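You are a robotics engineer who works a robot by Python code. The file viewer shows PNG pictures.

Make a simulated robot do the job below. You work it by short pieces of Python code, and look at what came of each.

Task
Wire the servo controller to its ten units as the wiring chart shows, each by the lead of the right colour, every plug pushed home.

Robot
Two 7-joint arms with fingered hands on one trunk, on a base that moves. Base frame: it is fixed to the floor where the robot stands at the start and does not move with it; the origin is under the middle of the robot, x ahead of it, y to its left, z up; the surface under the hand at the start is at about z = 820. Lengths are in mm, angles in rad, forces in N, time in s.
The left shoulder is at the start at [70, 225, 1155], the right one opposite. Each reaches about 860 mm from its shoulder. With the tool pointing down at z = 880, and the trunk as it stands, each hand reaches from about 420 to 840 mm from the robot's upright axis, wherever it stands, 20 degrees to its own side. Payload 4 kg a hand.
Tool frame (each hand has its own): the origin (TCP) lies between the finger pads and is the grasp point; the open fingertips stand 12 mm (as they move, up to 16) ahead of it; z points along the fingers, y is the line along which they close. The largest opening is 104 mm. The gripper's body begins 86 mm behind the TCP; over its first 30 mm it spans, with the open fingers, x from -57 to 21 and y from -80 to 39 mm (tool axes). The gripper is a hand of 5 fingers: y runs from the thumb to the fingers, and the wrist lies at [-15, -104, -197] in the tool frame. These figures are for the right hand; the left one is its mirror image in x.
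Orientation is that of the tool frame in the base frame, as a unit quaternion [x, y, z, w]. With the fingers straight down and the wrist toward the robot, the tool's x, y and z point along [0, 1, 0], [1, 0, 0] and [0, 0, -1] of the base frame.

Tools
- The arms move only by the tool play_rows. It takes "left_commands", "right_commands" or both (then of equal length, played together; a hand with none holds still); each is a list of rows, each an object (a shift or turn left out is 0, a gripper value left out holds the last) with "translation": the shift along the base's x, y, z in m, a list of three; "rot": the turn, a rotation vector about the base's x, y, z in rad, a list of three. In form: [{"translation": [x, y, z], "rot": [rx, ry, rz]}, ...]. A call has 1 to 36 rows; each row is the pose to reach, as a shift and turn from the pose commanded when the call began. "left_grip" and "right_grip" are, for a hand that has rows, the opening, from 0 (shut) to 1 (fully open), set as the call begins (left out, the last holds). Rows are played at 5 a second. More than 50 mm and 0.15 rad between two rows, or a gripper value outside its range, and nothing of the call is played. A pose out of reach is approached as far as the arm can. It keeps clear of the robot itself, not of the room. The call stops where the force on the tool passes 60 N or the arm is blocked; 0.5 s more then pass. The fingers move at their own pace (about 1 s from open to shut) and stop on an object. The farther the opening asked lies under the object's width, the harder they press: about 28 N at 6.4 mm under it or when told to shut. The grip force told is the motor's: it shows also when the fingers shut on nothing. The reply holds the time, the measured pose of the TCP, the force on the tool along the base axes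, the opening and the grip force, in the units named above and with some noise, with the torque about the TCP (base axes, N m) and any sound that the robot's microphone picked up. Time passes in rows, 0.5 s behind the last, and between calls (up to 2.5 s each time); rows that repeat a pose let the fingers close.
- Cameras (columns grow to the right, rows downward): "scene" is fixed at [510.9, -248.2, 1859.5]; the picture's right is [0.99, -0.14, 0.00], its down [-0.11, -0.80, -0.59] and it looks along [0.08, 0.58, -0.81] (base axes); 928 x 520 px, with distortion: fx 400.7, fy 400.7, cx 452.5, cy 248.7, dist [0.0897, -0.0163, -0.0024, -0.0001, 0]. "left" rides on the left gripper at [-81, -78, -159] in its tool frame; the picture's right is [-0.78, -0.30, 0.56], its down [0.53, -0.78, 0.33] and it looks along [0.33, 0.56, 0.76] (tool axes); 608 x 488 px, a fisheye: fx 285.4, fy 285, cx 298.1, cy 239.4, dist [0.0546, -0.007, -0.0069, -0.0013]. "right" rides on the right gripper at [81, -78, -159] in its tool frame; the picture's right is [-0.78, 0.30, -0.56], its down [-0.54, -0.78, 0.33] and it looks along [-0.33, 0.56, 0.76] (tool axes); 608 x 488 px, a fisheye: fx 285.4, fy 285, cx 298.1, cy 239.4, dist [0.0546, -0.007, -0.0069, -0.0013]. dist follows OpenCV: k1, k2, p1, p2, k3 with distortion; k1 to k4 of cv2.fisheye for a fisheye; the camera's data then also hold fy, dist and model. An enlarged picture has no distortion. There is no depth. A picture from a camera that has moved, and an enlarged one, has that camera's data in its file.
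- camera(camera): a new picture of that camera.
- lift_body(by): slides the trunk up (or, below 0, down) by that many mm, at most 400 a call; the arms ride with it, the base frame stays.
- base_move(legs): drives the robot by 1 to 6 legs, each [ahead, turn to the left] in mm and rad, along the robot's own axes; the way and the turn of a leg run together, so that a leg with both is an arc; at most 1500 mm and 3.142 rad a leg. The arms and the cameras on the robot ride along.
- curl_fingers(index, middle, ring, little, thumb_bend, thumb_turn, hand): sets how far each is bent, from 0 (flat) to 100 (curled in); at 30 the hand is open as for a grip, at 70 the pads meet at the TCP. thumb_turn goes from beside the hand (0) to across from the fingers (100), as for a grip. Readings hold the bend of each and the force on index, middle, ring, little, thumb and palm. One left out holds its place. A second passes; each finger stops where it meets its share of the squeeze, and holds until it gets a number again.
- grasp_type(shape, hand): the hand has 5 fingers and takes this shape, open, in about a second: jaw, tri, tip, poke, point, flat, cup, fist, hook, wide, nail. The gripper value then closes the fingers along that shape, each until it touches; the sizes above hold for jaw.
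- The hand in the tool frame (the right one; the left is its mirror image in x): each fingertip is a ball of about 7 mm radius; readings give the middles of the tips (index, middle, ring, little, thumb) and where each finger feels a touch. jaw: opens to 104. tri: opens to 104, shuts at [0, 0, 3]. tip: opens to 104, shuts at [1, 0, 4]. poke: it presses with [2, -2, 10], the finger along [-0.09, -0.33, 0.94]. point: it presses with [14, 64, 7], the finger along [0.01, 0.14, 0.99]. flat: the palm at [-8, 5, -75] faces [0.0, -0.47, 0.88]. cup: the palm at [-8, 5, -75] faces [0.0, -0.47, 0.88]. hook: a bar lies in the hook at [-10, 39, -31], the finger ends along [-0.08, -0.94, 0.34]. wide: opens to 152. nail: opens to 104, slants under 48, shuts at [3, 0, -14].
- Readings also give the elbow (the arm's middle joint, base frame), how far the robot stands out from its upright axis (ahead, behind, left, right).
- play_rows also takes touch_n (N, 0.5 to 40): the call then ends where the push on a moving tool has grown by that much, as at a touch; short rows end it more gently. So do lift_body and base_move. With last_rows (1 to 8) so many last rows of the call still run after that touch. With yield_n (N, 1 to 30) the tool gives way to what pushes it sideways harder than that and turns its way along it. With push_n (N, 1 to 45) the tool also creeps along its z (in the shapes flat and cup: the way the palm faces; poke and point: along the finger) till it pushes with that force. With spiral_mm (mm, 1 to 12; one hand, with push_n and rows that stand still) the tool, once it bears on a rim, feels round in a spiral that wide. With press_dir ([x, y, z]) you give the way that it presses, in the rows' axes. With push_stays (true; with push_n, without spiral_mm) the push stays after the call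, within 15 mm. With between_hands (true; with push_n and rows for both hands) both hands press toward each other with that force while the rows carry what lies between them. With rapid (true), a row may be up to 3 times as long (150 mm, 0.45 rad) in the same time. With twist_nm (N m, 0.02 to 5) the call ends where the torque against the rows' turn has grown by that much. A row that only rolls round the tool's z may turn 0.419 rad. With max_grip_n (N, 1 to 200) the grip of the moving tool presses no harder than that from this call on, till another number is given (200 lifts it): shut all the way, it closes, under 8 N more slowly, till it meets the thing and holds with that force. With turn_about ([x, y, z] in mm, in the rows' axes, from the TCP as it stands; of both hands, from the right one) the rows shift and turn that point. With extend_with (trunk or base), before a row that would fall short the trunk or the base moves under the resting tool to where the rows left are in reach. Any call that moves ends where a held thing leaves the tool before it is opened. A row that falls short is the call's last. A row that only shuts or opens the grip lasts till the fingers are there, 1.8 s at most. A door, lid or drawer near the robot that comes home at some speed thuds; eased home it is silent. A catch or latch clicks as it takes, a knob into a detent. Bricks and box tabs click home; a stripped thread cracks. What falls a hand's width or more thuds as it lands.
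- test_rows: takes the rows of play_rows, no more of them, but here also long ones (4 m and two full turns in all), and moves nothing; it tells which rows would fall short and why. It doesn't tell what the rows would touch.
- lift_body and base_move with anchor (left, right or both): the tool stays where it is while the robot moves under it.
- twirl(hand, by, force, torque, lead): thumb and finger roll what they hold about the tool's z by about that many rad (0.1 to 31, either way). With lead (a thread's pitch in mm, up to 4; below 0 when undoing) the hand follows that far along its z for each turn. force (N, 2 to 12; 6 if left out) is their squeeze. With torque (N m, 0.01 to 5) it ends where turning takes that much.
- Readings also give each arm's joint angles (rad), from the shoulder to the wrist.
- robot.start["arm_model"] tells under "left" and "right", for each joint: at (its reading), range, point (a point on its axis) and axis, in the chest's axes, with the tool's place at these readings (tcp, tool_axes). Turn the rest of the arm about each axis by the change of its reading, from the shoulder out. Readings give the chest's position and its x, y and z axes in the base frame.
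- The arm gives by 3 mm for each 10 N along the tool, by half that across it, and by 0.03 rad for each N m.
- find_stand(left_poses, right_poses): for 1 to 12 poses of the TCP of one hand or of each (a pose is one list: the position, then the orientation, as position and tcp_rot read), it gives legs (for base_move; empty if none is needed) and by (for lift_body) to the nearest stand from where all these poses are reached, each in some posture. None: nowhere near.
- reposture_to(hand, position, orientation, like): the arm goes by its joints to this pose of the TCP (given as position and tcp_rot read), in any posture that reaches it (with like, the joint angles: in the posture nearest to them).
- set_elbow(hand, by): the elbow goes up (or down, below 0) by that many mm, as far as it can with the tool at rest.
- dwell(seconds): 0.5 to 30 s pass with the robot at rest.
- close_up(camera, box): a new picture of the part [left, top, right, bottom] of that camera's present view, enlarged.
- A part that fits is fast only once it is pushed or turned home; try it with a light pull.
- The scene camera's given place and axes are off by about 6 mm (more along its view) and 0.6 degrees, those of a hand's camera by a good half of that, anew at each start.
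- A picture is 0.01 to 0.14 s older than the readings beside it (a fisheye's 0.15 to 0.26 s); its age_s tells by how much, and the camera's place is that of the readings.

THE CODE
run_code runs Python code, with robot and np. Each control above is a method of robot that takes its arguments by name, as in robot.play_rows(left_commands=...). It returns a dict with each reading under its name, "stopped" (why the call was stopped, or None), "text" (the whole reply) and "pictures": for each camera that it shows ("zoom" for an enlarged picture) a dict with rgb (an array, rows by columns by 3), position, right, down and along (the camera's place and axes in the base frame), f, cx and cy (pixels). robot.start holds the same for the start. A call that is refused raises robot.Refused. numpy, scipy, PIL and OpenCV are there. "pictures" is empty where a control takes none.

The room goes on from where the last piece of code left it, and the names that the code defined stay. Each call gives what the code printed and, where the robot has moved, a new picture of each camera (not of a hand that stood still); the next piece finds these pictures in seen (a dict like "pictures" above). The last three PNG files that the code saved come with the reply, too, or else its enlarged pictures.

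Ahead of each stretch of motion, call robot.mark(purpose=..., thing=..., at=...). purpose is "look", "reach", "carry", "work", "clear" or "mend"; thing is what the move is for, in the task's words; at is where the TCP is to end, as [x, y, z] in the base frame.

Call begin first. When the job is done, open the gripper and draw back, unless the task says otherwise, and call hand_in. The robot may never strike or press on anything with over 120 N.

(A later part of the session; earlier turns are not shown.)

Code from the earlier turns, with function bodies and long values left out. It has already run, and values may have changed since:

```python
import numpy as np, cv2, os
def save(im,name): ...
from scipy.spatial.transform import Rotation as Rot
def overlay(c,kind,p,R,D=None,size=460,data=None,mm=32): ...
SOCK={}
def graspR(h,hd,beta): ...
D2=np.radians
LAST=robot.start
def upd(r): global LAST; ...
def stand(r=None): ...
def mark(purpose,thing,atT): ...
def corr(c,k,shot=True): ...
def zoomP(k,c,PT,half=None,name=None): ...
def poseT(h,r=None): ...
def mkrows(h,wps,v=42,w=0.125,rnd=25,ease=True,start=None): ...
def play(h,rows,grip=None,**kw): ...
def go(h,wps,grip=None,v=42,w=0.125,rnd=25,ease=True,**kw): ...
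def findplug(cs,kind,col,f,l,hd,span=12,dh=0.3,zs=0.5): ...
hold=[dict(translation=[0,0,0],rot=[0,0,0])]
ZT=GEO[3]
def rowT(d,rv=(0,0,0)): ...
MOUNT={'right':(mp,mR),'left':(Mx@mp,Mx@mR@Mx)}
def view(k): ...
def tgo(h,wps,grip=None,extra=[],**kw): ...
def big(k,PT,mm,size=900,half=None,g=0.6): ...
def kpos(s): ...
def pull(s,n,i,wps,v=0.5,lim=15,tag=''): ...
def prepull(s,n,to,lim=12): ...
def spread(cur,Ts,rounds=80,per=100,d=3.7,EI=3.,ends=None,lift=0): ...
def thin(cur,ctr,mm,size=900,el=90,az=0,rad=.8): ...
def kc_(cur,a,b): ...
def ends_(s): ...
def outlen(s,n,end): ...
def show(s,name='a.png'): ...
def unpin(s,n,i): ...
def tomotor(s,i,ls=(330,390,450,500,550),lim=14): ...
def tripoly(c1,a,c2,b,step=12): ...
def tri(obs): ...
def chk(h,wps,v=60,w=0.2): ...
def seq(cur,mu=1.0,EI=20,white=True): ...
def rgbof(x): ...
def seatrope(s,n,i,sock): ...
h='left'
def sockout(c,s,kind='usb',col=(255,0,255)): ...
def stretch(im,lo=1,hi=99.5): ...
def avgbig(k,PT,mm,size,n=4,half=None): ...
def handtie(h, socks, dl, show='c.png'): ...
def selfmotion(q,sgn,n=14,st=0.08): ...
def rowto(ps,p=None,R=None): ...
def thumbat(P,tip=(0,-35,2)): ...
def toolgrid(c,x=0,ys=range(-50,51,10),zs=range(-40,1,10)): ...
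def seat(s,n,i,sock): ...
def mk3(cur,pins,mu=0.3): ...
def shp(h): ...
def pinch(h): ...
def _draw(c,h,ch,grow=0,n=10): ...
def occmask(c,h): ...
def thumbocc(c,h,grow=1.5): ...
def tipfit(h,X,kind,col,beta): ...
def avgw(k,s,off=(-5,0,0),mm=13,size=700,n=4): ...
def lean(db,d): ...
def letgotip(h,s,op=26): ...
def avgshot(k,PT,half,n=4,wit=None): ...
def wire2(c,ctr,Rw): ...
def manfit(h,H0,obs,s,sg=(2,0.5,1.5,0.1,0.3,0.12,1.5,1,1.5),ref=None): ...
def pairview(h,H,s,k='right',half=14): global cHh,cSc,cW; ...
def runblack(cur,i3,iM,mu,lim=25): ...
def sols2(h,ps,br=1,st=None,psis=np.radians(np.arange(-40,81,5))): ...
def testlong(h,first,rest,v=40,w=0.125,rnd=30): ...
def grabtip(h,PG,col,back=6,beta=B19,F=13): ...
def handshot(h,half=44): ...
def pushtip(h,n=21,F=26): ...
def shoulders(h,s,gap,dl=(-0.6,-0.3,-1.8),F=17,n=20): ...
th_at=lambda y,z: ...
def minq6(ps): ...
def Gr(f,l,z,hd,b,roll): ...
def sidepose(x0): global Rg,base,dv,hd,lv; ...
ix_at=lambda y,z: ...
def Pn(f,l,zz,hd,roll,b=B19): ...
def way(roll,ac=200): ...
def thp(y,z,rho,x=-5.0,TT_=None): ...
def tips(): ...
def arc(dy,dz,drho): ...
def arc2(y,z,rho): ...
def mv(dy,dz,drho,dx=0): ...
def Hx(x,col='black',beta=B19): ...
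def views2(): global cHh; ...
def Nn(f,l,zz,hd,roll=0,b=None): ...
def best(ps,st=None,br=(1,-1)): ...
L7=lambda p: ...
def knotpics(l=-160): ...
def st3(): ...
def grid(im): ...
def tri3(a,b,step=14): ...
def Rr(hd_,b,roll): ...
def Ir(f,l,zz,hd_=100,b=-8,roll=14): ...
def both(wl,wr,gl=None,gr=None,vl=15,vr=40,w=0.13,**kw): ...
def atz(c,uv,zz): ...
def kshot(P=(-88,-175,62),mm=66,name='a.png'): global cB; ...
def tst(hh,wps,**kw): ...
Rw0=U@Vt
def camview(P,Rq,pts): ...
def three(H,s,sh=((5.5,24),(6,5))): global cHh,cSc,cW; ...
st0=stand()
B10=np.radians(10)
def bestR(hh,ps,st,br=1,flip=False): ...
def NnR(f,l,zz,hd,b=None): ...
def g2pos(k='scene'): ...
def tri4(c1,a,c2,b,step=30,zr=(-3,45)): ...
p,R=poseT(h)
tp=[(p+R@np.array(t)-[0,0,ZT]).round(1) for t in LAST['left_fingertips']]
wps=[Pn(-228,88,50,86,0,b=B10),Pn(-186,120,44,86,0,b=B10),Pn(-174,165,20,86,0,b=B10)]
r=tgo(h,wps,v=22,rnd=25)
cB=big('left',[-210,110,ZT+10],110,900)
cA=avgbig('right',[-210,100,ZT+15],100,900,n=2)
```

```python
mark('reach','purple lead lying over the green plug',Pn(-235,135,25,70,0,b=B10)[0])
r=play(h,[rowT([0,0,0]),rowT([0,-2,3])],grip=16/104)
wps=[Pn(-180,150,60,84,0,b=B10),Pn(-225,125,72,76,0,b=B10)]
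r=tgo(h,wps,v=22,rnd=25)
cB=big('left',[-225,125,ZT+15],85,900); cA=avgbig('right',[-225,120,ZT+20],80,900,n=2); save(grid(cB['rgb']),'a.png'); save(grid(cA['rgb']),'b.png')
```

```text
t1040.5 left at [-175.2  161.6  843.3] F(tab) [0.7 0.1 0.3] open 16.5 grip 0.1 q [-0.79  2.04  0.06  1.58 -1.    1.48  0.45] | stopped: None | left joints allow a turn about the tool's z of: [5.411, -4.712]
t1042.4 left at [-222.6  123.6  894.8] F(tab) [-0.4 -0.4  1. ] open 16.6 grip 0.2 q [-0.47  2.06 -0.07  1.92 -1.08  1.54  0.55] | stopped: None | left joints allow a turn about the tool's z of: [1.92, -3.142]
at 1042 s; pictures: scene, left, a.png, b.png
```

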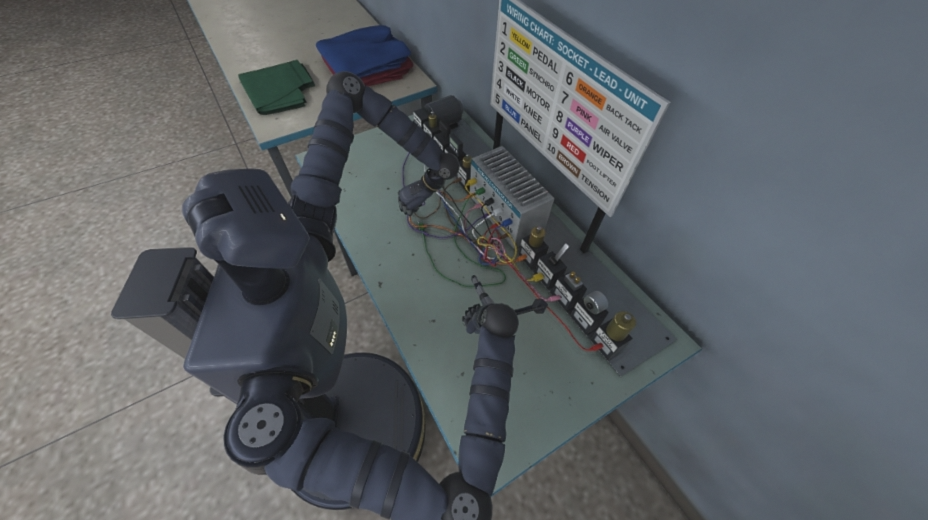

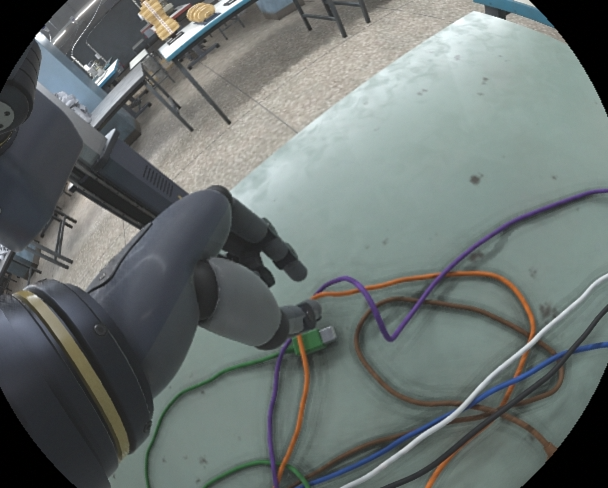

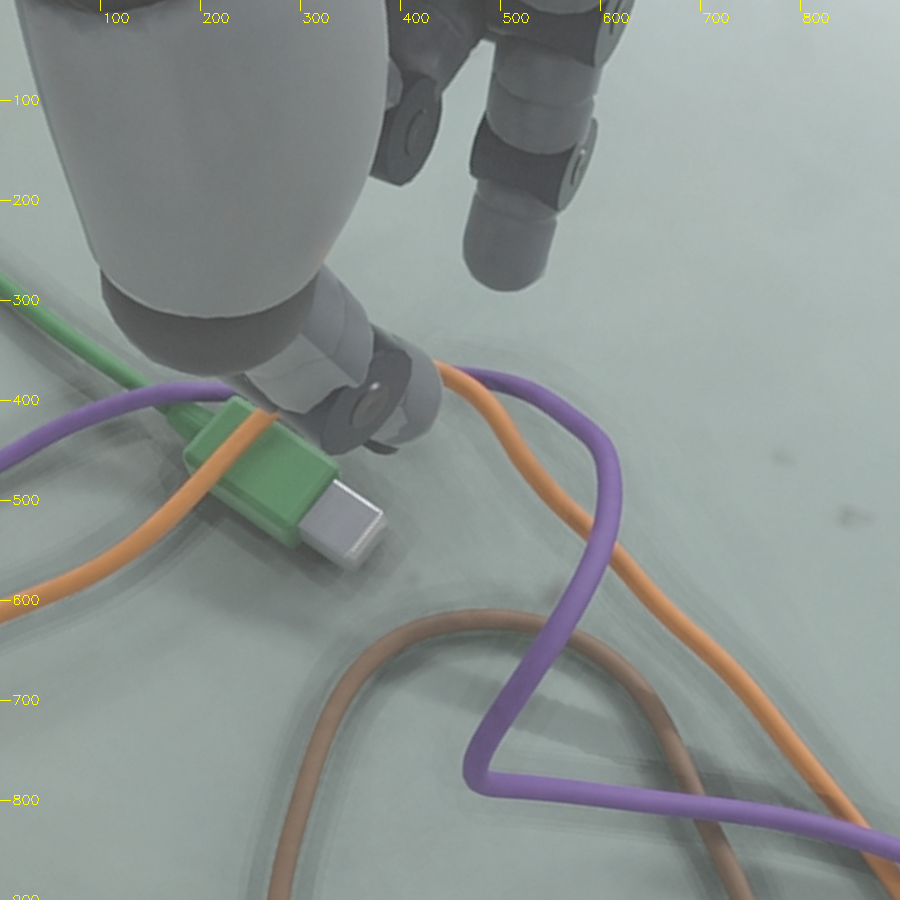

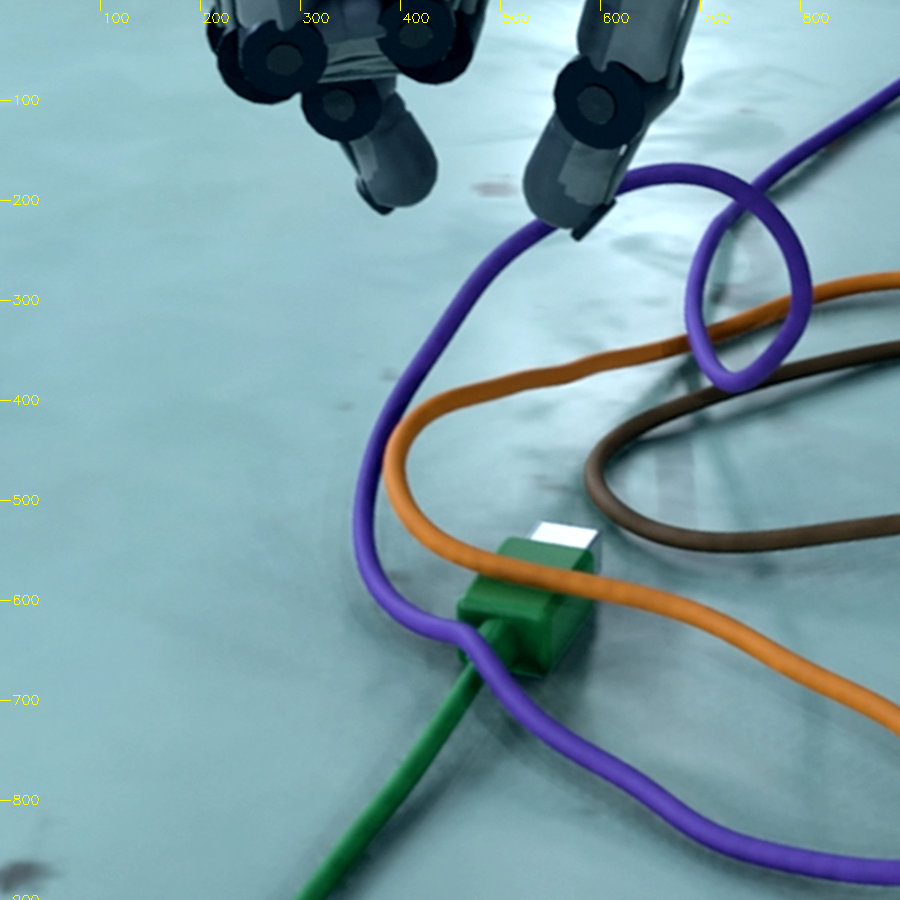

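```python
print('purple');print(tri4(cA,[(465,630),(400,608),(365,550),(370,470),(400,400),(445,325),(490,265),(545,228),(625,183),(690,173),(760,200),(798,270),(790,340),(740,383)],cB,[(150,397),(220,390),(340,380),(465,375),(530,392),(590,435),(610,490),(598,550),(550,640),(500,720),(475,770)],step=45,zr=(-3,70)))
print('orange');print(tri4(cA,[(600,592),(500,568),(430,535),(396,480),(405,430),(450,400),(550,378),(680,350),(820,292)],cB,[(0,610),(110,565),(200,480),(265,420),(340,385),(435,372),(490,405),(530,470),(590,525),(660,615),(740,690),(820,790)],step=40,zr=(-3,30)))
c=corr(zoomP(h,view(h),[-215,95,ZT+6],52),h); c['occ']=occmask(c,h); xG,pr=findplug([c],'usb','green',-213,98,D2(70),span=16,dh=0.3); save(overlay(c,'usb',*pr,size=600,mm=40),'a.png')
for hd_ in (0,0.15,0.3):
    st=np.array([st0[0],st0[1],hd_,st0[3]]); print('heading',hd_)
    print('   R',bestR('right',NnR(*xG[:2],9,np.degrees(xG[3])),st,1))
    for a in [(-160,230,45,86),(-170,280,45,86),(-170,250,60,115),(-200,280,60,115),(-200,280,60,140)]:
        print('   L',a,bestR('left',Pn(*a,0,b=B10),st,1,True),'|',bestR('left',Pn(*a,0,b=B10),st,1,False))
```

```text
purple
[[-219.    67.9   11.6    0.1]
 [-227.1   79.4    6.9    0. ]
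 [-234.2   92.6    4.9    0. ]
 [-238.7  104.3    6.5    0. ]
 [-240.1  113.2   10.7    0. ]
 [-241.9  149.5    2.2    0. ]
 [-236.5  122.3   23.3    0. ]
 [-234.8  149.2   19.2    0.1]
 [-230.6  150.4   26.6    0. ]
 [-226.3  151.7   33.7    0. ]
 [-219.7  120.9   53.4    0. ]
 [-213.6  116.    60.7    0. ]
 [-206.9  109.8   67.5    0. ]
 [-201.5  157.4   53.9    0.1]
 [-194.3  156.8   58.     0. ]
 [-186.4  155.5   60.3    0.1]
 [-178.4  153.7   60.     0.1]
 [-171.3  151.7   57.     0. ]
 [-166.1  150.4   51.     0.1]
 [-164.2  149.8   43.2    1.7]
 [-164.9  149.4   34.8    3.2]
 [-167.3  149.1   26.8    1.3]
 [-173.2  149.4   21.6    0.1]]
orange
[[-197.2   79.7   13.3    0. ]
 [-203.7   82.2   13.6    0.1]
 [-210.1   84.6   13.8    0. ]
 [-216.7   87.6   13.9    0.1]
 [-223.1   92.    14.4    0. ]
 [-228.8   98.4   15.6    0.1]
 [-232.9  105.8   18.3    0. ]
 [-234.1  112.3   22.6    0. ]
 [-232.4  131.8   20.3    0. ]
 [-226.6  137.1   21.9    0. ]
 [-220.4  148.6   19.1    0. ]
 [-213.9  162.1   14.9    0. ]
 [-207.   173.    11.8    0. ]
 [-199.9  192.3    5.1    0. ]
 [-192.5  205.     1.5    0. ]
 [-186.9  207.     3.6    4.1]
 [-182.5  205.5    8.    10.6]
 [-178.2  203.9   12.8   16.6]
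 [-174.1  202.2   18.2   22.3]
 [-170.   200.3   23.9   27.5]]
green score 0.74 [-212.3   91.1  824.8] hd 73.9 pitch 1.6 roll 0.6
heading 0
   R psi -20 q [ 1.12 -0.39 -1.6   1.16 -2.7   1.51 -1.17] mg 0.01
   L (-160, 230, 45, 86) none | psi 35 q [ 1.73  0.6  -2.28  1.01 -1.12  1.81  0.25] mg 0.20
   L (-170, 280, 45, 86) none | psi 35 q [ 1.73  0.68 -2.29  0.99 -1.18  1.81  0.15] mg 0.20
   L (-170, 250, 60, 115) none | psi 40 q [ 1.73  0.63 -2.37  0.82 -0.82  1.84  0.5 ] mg 0.17
   L (-200, 280, 60, 115) none | psi 35 q [ 1.77  0.77 -2.32  0.97 -0.92  1.82  0.52] mg 0.18
   L (-200, 280, 60, 140) none | psi 35 q [ 1.74  0.82 -2.31  0.87 -0.72  1.78  0.81] mg 0.23
heading 0.15
   R psi -14 q [ 1.18 -0.21 -1.62  1.32 -2.64  1.57 -1.05] mg 0.19
   L (-160, 230, 45, 86) none | psi 45 q [ 1.68  0.29 -2.39  0.74 -0.99  1.82  0.1 ] mg 0.17
   L (-170, 280, 45, 86) none | psi 40 q [ 1.66  0.38 -2.31  0.72 -1.12  1.84  0.03] mg 0.17
   L (-170, 250, 60, 115) none | psi 50 q [ 1.62  0.29 -2.46  0.45 -0.69  1.94  0.35] mg 0.07
   L (-200, 280, 60, 115) none | psi 45 q [ 1.7   0.45 -2.42  0.71 -0.78  1.86  0.4 ] mg 0.15
   L (-200, 280, 60, 140) none | psi 45 q [ 1.66  0.49 -2.4   0.59 -0.57  1.85  0.7 ] mg 0.16
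heading 0.3
   R psi 0 q [ 1.34 -0.05 -1.78  1.47 -2.45  1.56 -0.83] mg 0.35
   L (-160, 230, 45, 86) none | none
   L (-170, 280, 45, 86) none | none
   L (-170, 250, 60, 115) none | none
   L (-200, 280, 60, 115) none | none
   L (-200, 280, 60, 140) none | none
at 1042 s; pictures: a.png
```

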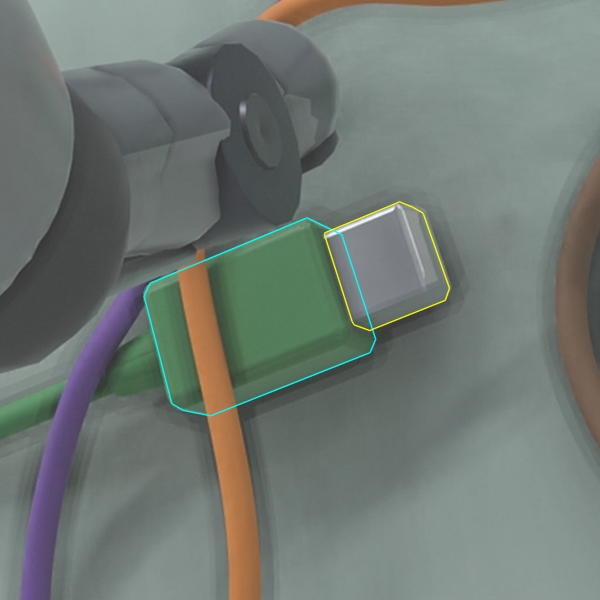

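```python
mark('reach','orange and purple leads lying over the green plug',Pn(-238.5,124,11,88,0,b=B10)[0])
r=go(h,[Pn(-238.5,124,40,88,0,b=B10),Pn(-238.5,124,12,88,0,b=B10)],v=12,w=0.07,rnd=10)
p,R=poseT(h); tp=[(p+R@np.array(t)-[0,0,ZT]).round(1) for t in LAST['left_fingertips']]; print(tp[0],tp[4])
cB=big('left',[-236,122,ZT+14],32,800); cA=avgbig('right',[-236,122,ZT+16],32,800,n=2); save(np.hstack([cB['rgb'],cA['rgb']]),'a.png')
```

```text
t1044.4 left at [-239.6  122.2  834.9] F(tab) [-0.1 -0.1  0. ] open 16.6 grip 0.1 q [-0.66  1.99 -0.03  1.86 -1.05  1.4   0.69] | stopped: None | left joints allow a turn about the tool's z of: [2.443, -3.142]
[-253.8  123.7   13.3] [-223.8  122.2   12.8]
at 1044 s; pictures: scene, left, a.png
```

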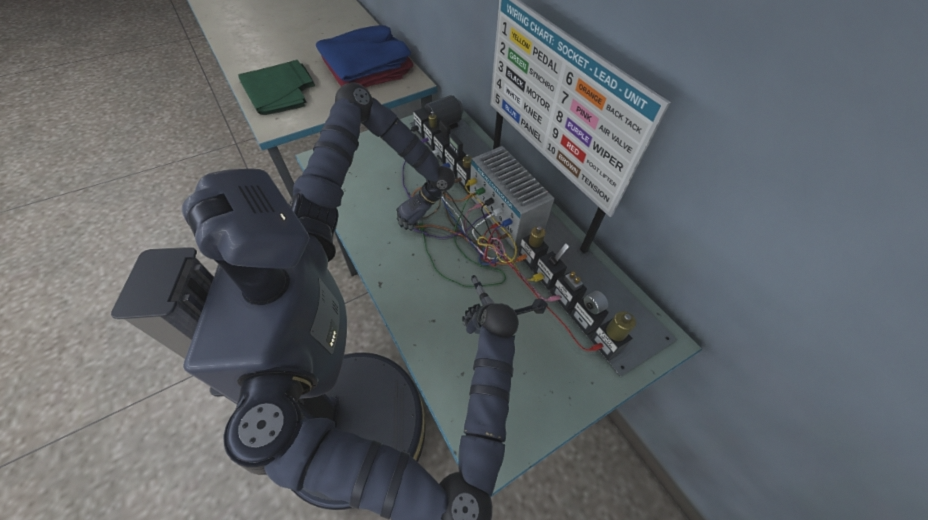

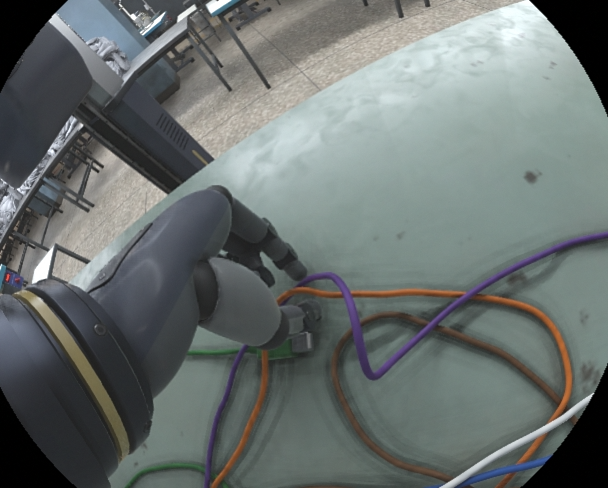

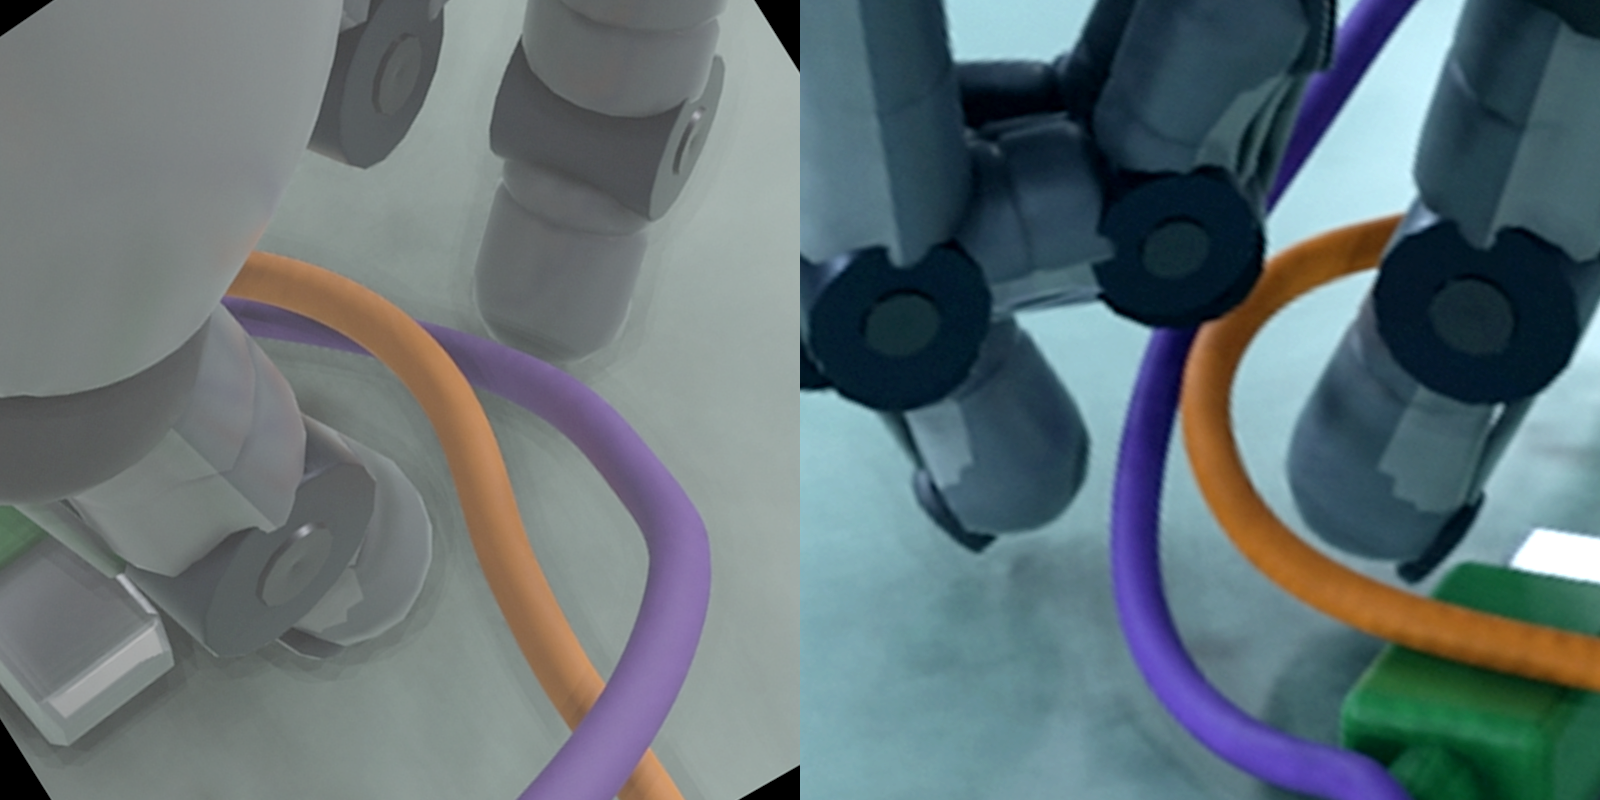

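```python
r=play(h,[rowT([0,1,-1.8])]*4,grip=0.0,max_grip_n=10)
mark('carry','orange and purple leads off the green plug',Pn(-222,120,85,88,0,b=B10)[0])
r=go(h,[Pn(-238,116,45,88,0,b=B10),Pn(-222,120,85,88,0,b=B10)],v=14,w=0.06)
cA=avgbig('right',[-220,90,ZT+40],85,900,n=2); save(cA['rgb'],'a.png')
cS=avgbig('scene',[-215,-90,ZT+3],200,1200,n=2); save(grid(cS['rgb']),'b.png')
```

```text
t1045.7 left at [-239.   124.6  832. ] F(tab) [ 1.2 -0.3  1.5] open 0.1 grip 7.6 q [-0.67  1.99 -0.02  1.86 -1.06  1.4   0.68] | stopped: None | left_mean force: [0.35, 0.04, 1.36] ; left_touch: [-, -, -, -, [5.4, -11.1, 12.6]] ; right_mean force: [0.1, 0.2, 0.15] ; left joints allow a turn about the tool's z of: [2.443, -3.316]
t1047.6 left at [-221.4  117.8  906.5] F(tab) [-0.5  0.1 -0.2] open 0.1 grip 4.3 q [-0.44  2.04 -0.08  1.86 -0.96  1.56  0.66] | stopped: None | left joints allow a turn about the tool's z of: [2.094, -2.967]
at 1048 s; pictures: scene, left, a.png, b.png
```

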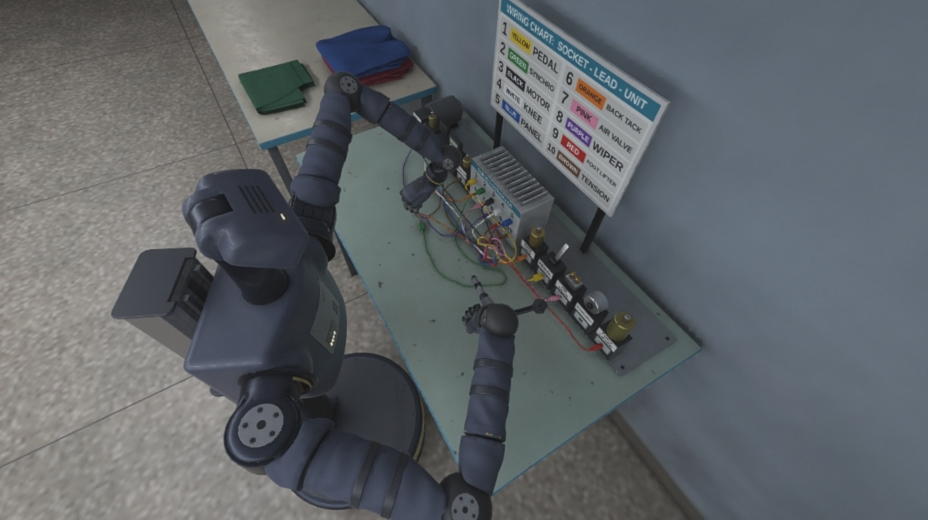

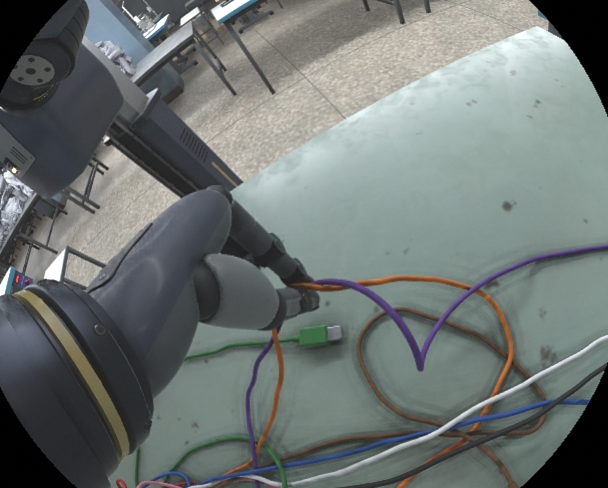

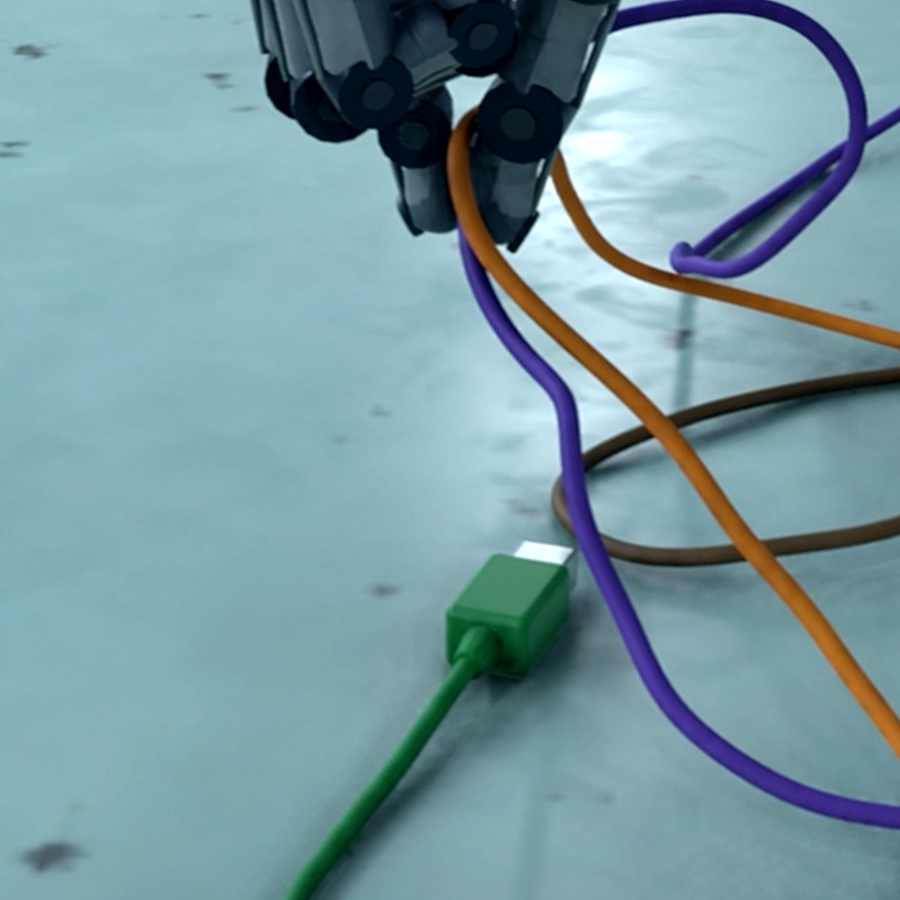

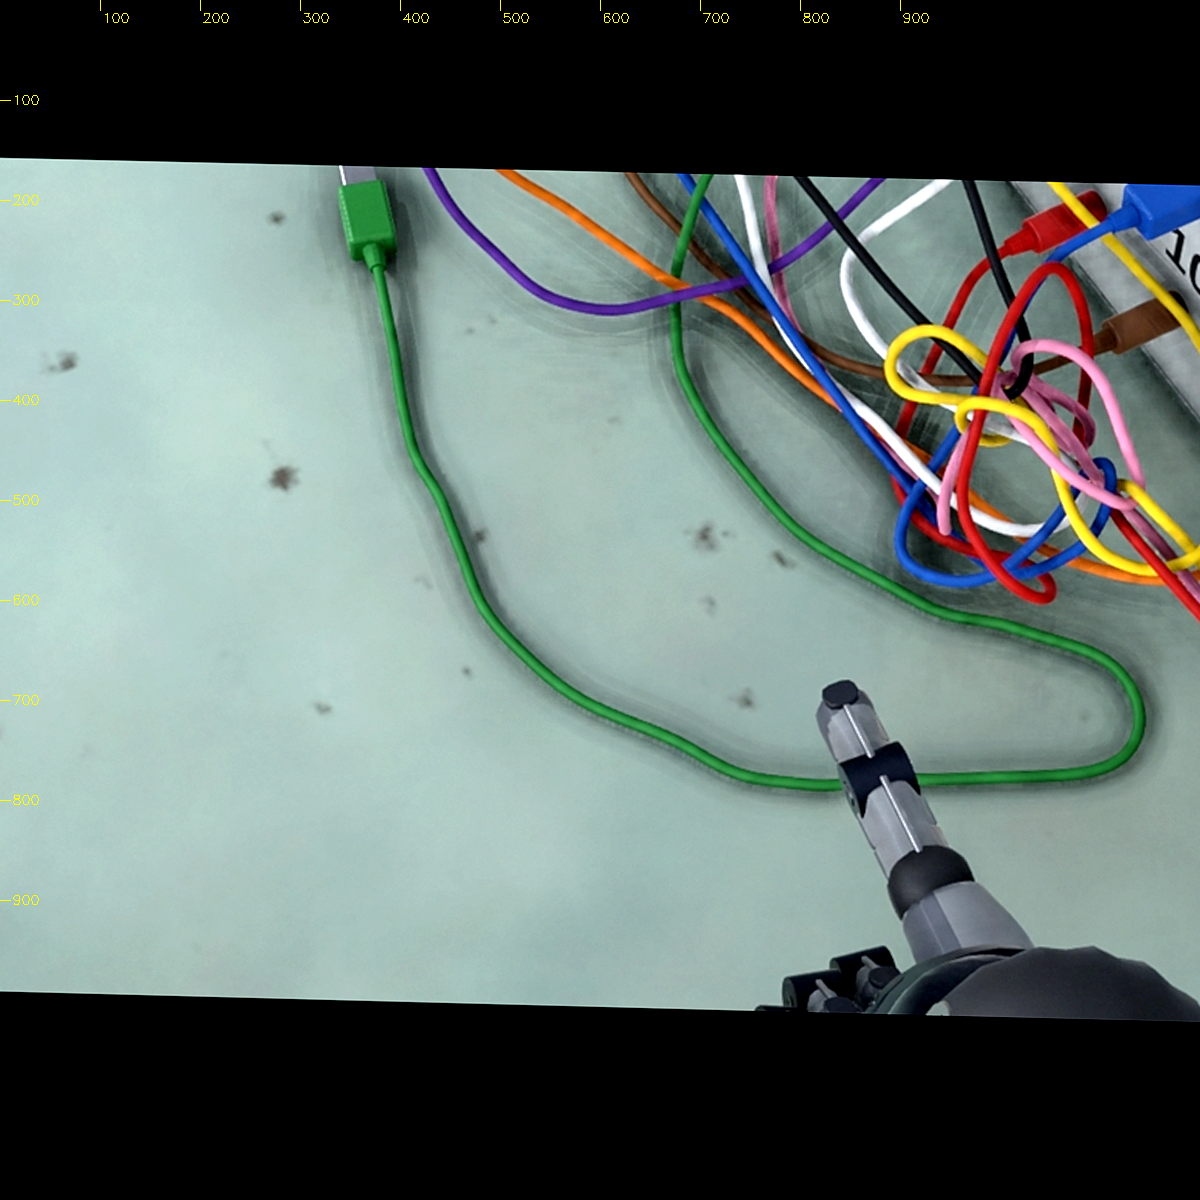

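```python
print([atz(cS,uv,2)[:2].tolist() for uv in [(380,275),(410,440),(480,600),(520,655),(570,695),(650,732),(740,775),(820,785),(1000,777),(1120,755),(1138,710),(1100,655),(950,615),(800,535),(690,395)]])
def PnR(f,l,zz,hd,b=B10):
    Rq=graspR('right',D2(hd),b); return np.array([f,l,ZT+zz])-Rq@np.array([0.5,0,3.5]),Rq
for a in [(-245,-90,10,105),(-235,-125,10,115),(-270,-300,10,105)]:
    print(a,bestR('right',PnR(*a),stand(),1))
p,R=poseT('right')
wps=[(np.array([-245,-210,950.]),Rot.from_rotvec(Rot.from_matrix(PnR(0,0,0,108)[1]@R.T).as_rotvec()*0.6).as_matrix()@R),PnR(-243,-105,60,108),PnR(-243,-100,34,108)]
print(robot.test_rows(right_commands=mkrows('right',wps))['text'][:300])
```

```text
[[-216.1, 68.6], [-239.9, -0.3], [-249.7, -70.0], [-248.3, -95.6], [-241.4, -117.3], [-225.4, -142.4], [-207.9, -170.6], [-187.2, -186.4], [-134.7, -212.1], [-96.2, -224.0], [-81.5, -212.5], [-80.7, -188.5], [-115.7, -151.1], [-142.9, -99.2], [-146.3, -30.3]]
(-245, -90, 10, 105) psi -20 q [ 1.13 -0.2  -1.59  1.58 -2.5   1.19 -1.96] mg 0.20
(-235, -125, 10, 115) psi -20 q [ 1.14 -0.09 -1.55  1.58 -2.36  1.07 -2.25] mg 0.31
(-270, -300, 10, 105) psi 5 q [ 1.44  0.38 -1.83  1.95 -2.33  0.85 -1.95] mg 0.54
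every row is in reach
right fingertips at the last pose, as now bent (base frame): [[607.0, 443.0, 854.0], [572.0, 390.0, 901.0], [581.0, 375.0, 907.0], [588.0, 364.0, 911.0], [519.0, 368.0, 855.0]]
at 1048 s; pictures: scene
```

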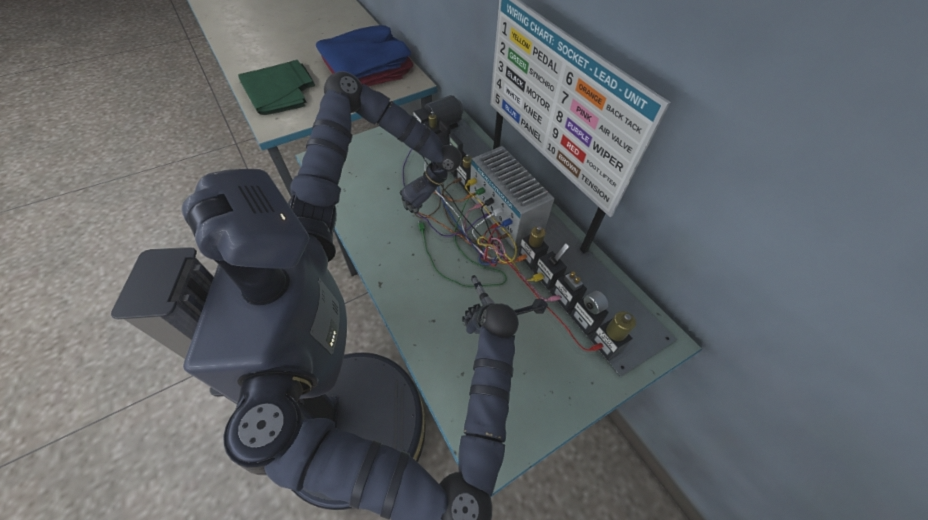

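```python
wps=[(np.array([-245,-210,950.]),wps[0][1]),PnR(-243,-116,60,108),PnR(-243,-112,30,108)]
mark('reach','green lead',PnR(-243,-112,9,108)[0])
r=upd(robot.grasp_type(shape='tip',hand='right'))
r=tgo('right',wps,grip=18/104)
p,R=poseT('right'); tp=[(p+R@np.array(t)-[0,0,ZT]).round(1) for t in LAST['right_fingertips']]; print(tp[0],tp[4])
cB=big('right',[-243,-112,ZT+3],50,900); save(grid(cB['rgb']),'a.png')
```

```text
t1053.1 right at [-243.9 -113.5  851.2] F(tab) [0.5 1.1 0.6] open 18.7 grip 0.1 q [ 1.3  -0.13 -1.66  1.64 -2.36  1.09 -1.94] | stopped: None | right joints allow a turn about the tool's z of: [0.698, -0.698]
[-230.2 -108.2   28.5] [-259.7 -118.3   29.8]
at 1053 s; pictures: scene, right, a.png
```

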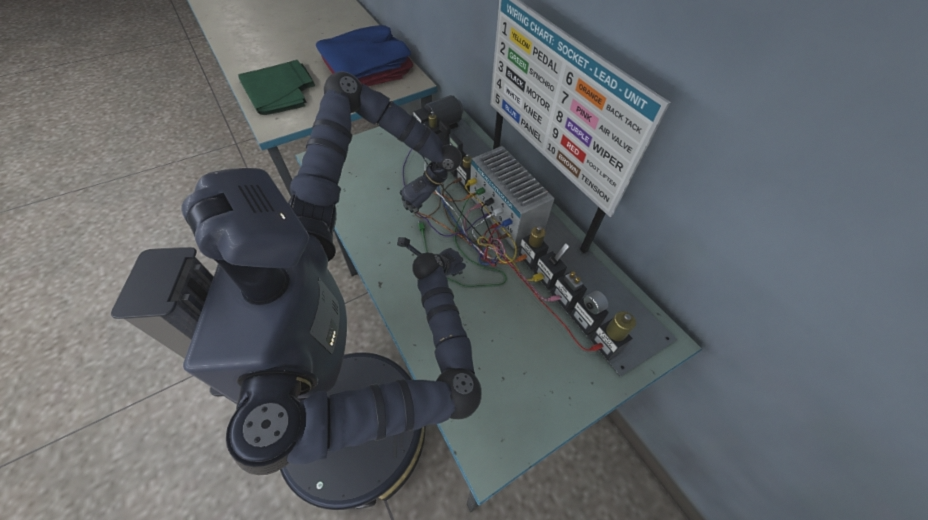

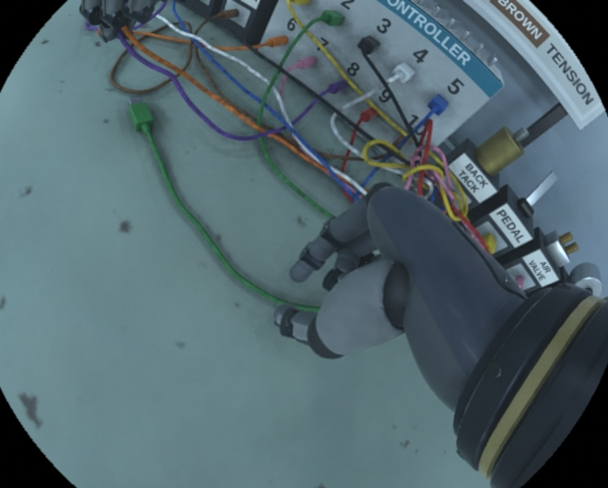

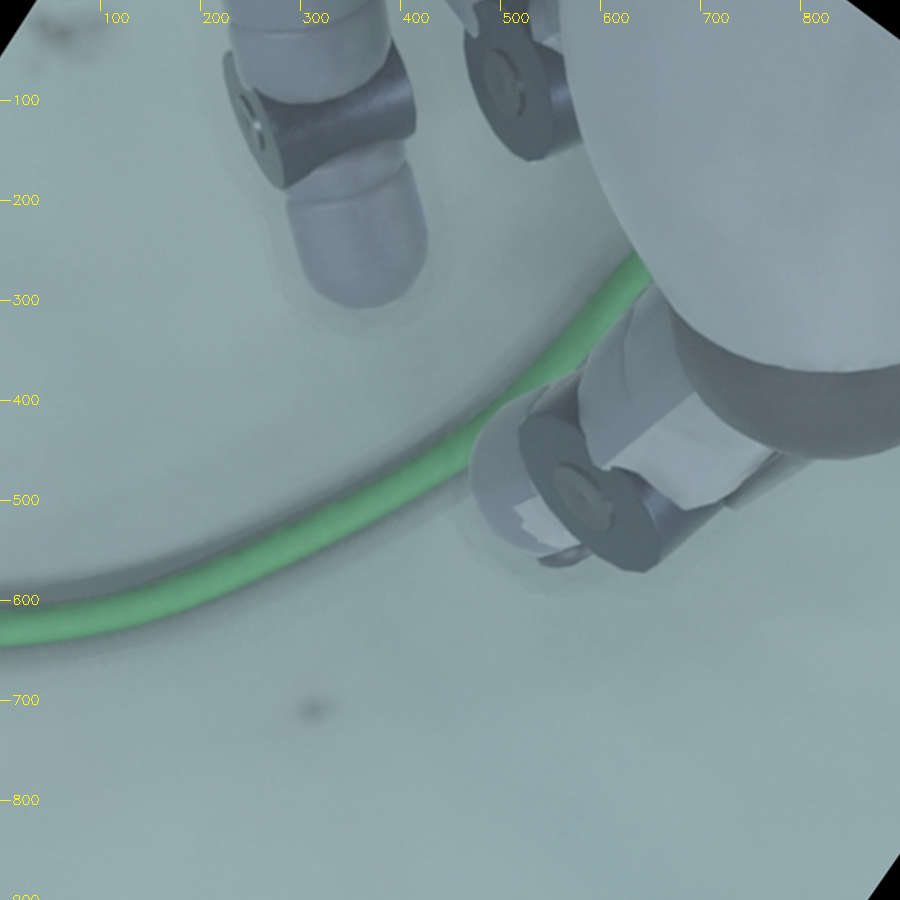

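```python
print(atz(cB,(450,455),2))
hh='right'
r=go(hh,[PnR(-243.3,-112,15,108),PnR(-243.3,-112,3,108)],v=4,w=0.04,rnd=3,ease=False,touch_n=3)
r=play(hh,hold*4,grip=0.0,max_grip_n=10,push_n=2.5)
mark('work','green lead: draw it out from under the others',PnR(-262,-335,10,108)[0])
ds=np.r_[3,9,np.arange(18,215,11.5),220,224]
rows=[rowT([-19*d/224,-d,0.3]) for d in ds]
t=robot.test_rows(right_commands=rows)['text']; print(len(rows),t[:100])
if 'every row' in t: r=play(hh,rows,push_n=3.5)
cS=avgbig('scene',[-215,-90,ZT+3],240,1200,n=2); save(grid(cS['rgb']),'b.png')
```

```text
[-243.1 -112.     2. ]
t1055.1 right at [-242.2 -112.9  831.8] F(tab) [-0.2  0.2 -0.2] open 18.9 grip 0.1 q [ 1.21 -0.13 -1.64  1.61 -2.42  1.1  -1.98] | stopped: stopped in row 7 (right hand): the force on the tool changed by as much as was asked; the commanded pose now lies on the row's line, as far along as the tool got | right_touch: [-, -, -, -, [-5.9, -19.0, 10.6]] ; right joints allow a turn about the tool's z of: [0.698, -0.698] ; stopped in row 7 (right hand): the force on the tool changed by as much as was asked; the commanded pose now lies on the row's line, as far along as the tool got
t1057.0 right at [-243.3 -110.9  832.4] F(tab) [ 0.2 -0.3  3.1] open 0.3 grip 8.7 q [ 1.21 -0.14 -1.64  1.62 -2.42  1.1  -1.98] | stopped: None | left_mean force: [-0.02, 0.12, -0.48] ; right_mean force: [-0.1, -0.03, 1.87] ; right joints allow a turn about the tool's z of: [0.698, -0.698]
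22 every row is in reach
right fingertips at the last pose, as now bent (base frame): [[637.0, 184.0, 8
t1061.9 right at [-262.2 -333.1  831.7] F(tab) [0.8 3.7 6.8] open 0.3 grip 10.0 q [ 1.3   0.49 -1.66  1.91 -2.22  0.86 -2.27] | stopped: None | right joints allow a turn about the tool's z of: [5.76, -0.349]
at 1062 s; pictures: scene, right, b.png
```

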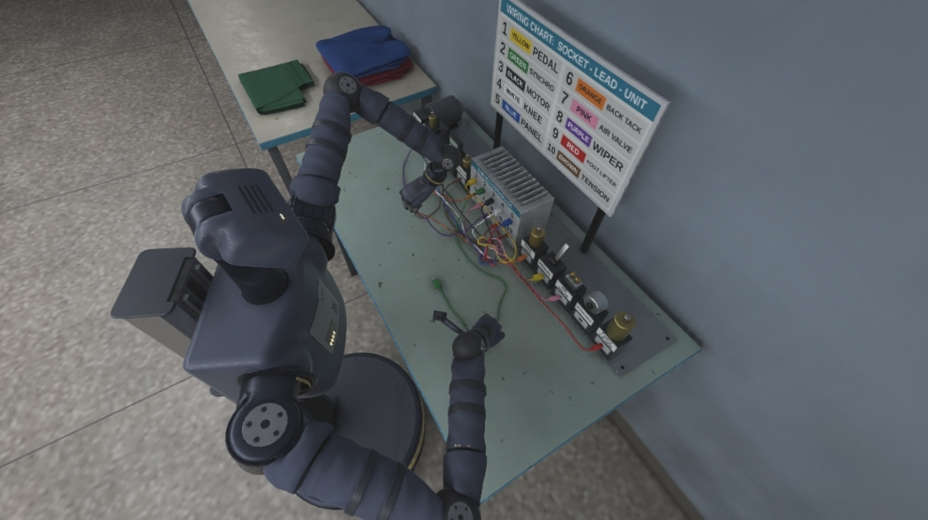

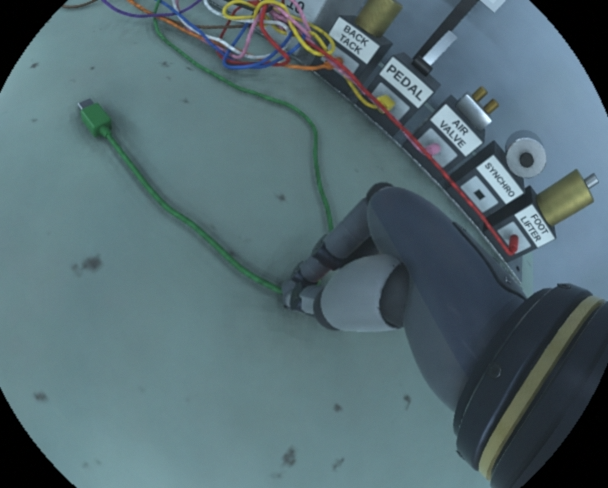

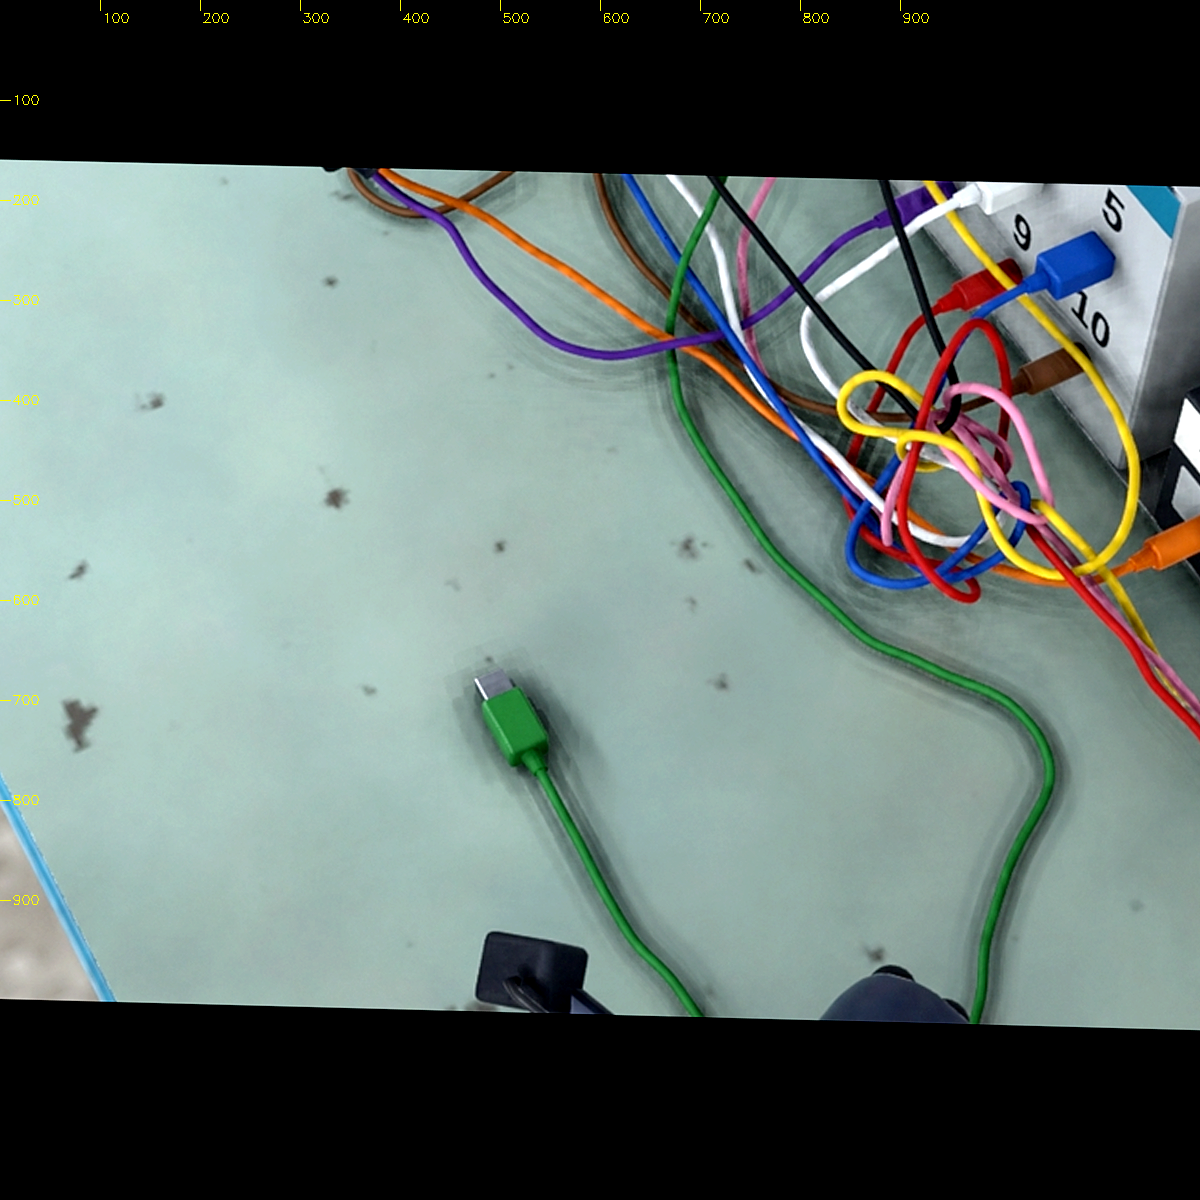

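```python
st=np.array([st0[0],st0[1],0.11,st0[3]])
M=np.diag([1,-1,1.]); RwL=M@Rw0@np.diag([-1,1,1.]); print(np.linalg.det(RwL))
def camviewL(P,Rq,pts):
    o=P+Rq@MOUNT['left'][0]; out=[]
    for X in pts:
        d=MOUNT['left'][1]@(Rq.T@(np.array(X)-o)); th=np.arccos(d[2]/np.linalg.norm(d)); a=np.arctan2(d[1],d[0]); rr=285*th*(1+0.0546*th**2)
        out.append((int(298+rr*np.cos(a)),int(239+rr*np.sin(a))))
    return o.round(0),out
for P in ([-245,130,975],[-245,200,975],[-245,280,975],[-280,200,975],[-280,280,975],[-300,340,975]):
    P=np.array(P,float); print(P,camviewL(P,RwL,[SOCK['SYN'],SOCK['PEDAL']]),bestR('left',(P,RwL),st,1,True),'|',bestR('left',(P,RwL),st,1,False))
print(bestR('right',NnR(-257,-128,9,90),st,1))
c=avgbig('right',[-50,-420,ZT+35],120,1000,n=2); save(grid(c['rgb']),'a.png'); cR1=c
c=avgbig('scene',[-50,-420,ZT+35],120,1000,n=2); save(grid(c['rgb']),'b.png'); cS1=c
```

```text
0.9999999999999999
[-245.  130.  975.] (array([-192.,  268., 1102.]), [(491, 343), (497, 310)]) psi 29 q [-0.66  2.07  0.35  1.87 -0.65  0.89 -1.34] mg 0.50 | psi -10 q [ 1.02  1.28 -0.94  1.87 -1.22  1.36 -0.96] mg 0.64
[-245.  200.  975.] (array([-192.,  338., 1102.]), [(489, 354), (495, 326)]) psi 29 q [-0.61  2.01  0.27  1.7  -0.6   1.04 -1.52] mg 0.54 | psi 0 q [ 1.5   1.38 -1.51  1.7  -1.05  1.34 -1.22] mg 0.67
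[-245.  280.  975.] (array([-192.,  418., 1102.]), [(487, 364), (492, 341)]) psi 35 q [-0.64  2.03  0.19  1.44 -0.48  1.19 -1.76] mg 0.51 | psi 5 q [ 1.8   1.38 -1.87  1.44 -0.94  1.42 -1.48] mg 0.58
[-280.  200.  975.] (array([-227.,  338., 1102.]), [(501, 348), (508, 319)]) psi 20 q [-0.43  1.85  0.2   1.81 -0.78  1.11 -1.4 ] mg 0.70 | psi 0 q [ 1.41  1.49 -1.43  1.81 -1.05  1.33 -1.21] mg 0.68
[-280.  280.  975.] (array([-227.,  418., 1102.]), [(498, 359), (504, 335)]) psi 20 q [-0.46  1.82  0.2   1.56 -0.74  1.27 -1.6 ] mg 0.69 | psi 0 q [ 1.4   1.49 -1.41  1.56 -1.01  1.47 -1.44] mg 0.54
[-300.  340.  975.] (array([-247.,  478., 1102.]), [(501, 363), (508, 341)]) psi 29 q [-0.39  1.9  -0.03  1.38 -0.58  1.33 -1.84] mg 0.67 | psi 0 q [ 1.33  1.51 -1.34  1.38 -1.    1.58 -1.6 ] mg 0.43
psi 29 q [ 1.73  0.26 -2.28  2.16 -2.59  1.17 -0.63] mg 0.28
at 1062 s; pictures: a.png, b.png
```

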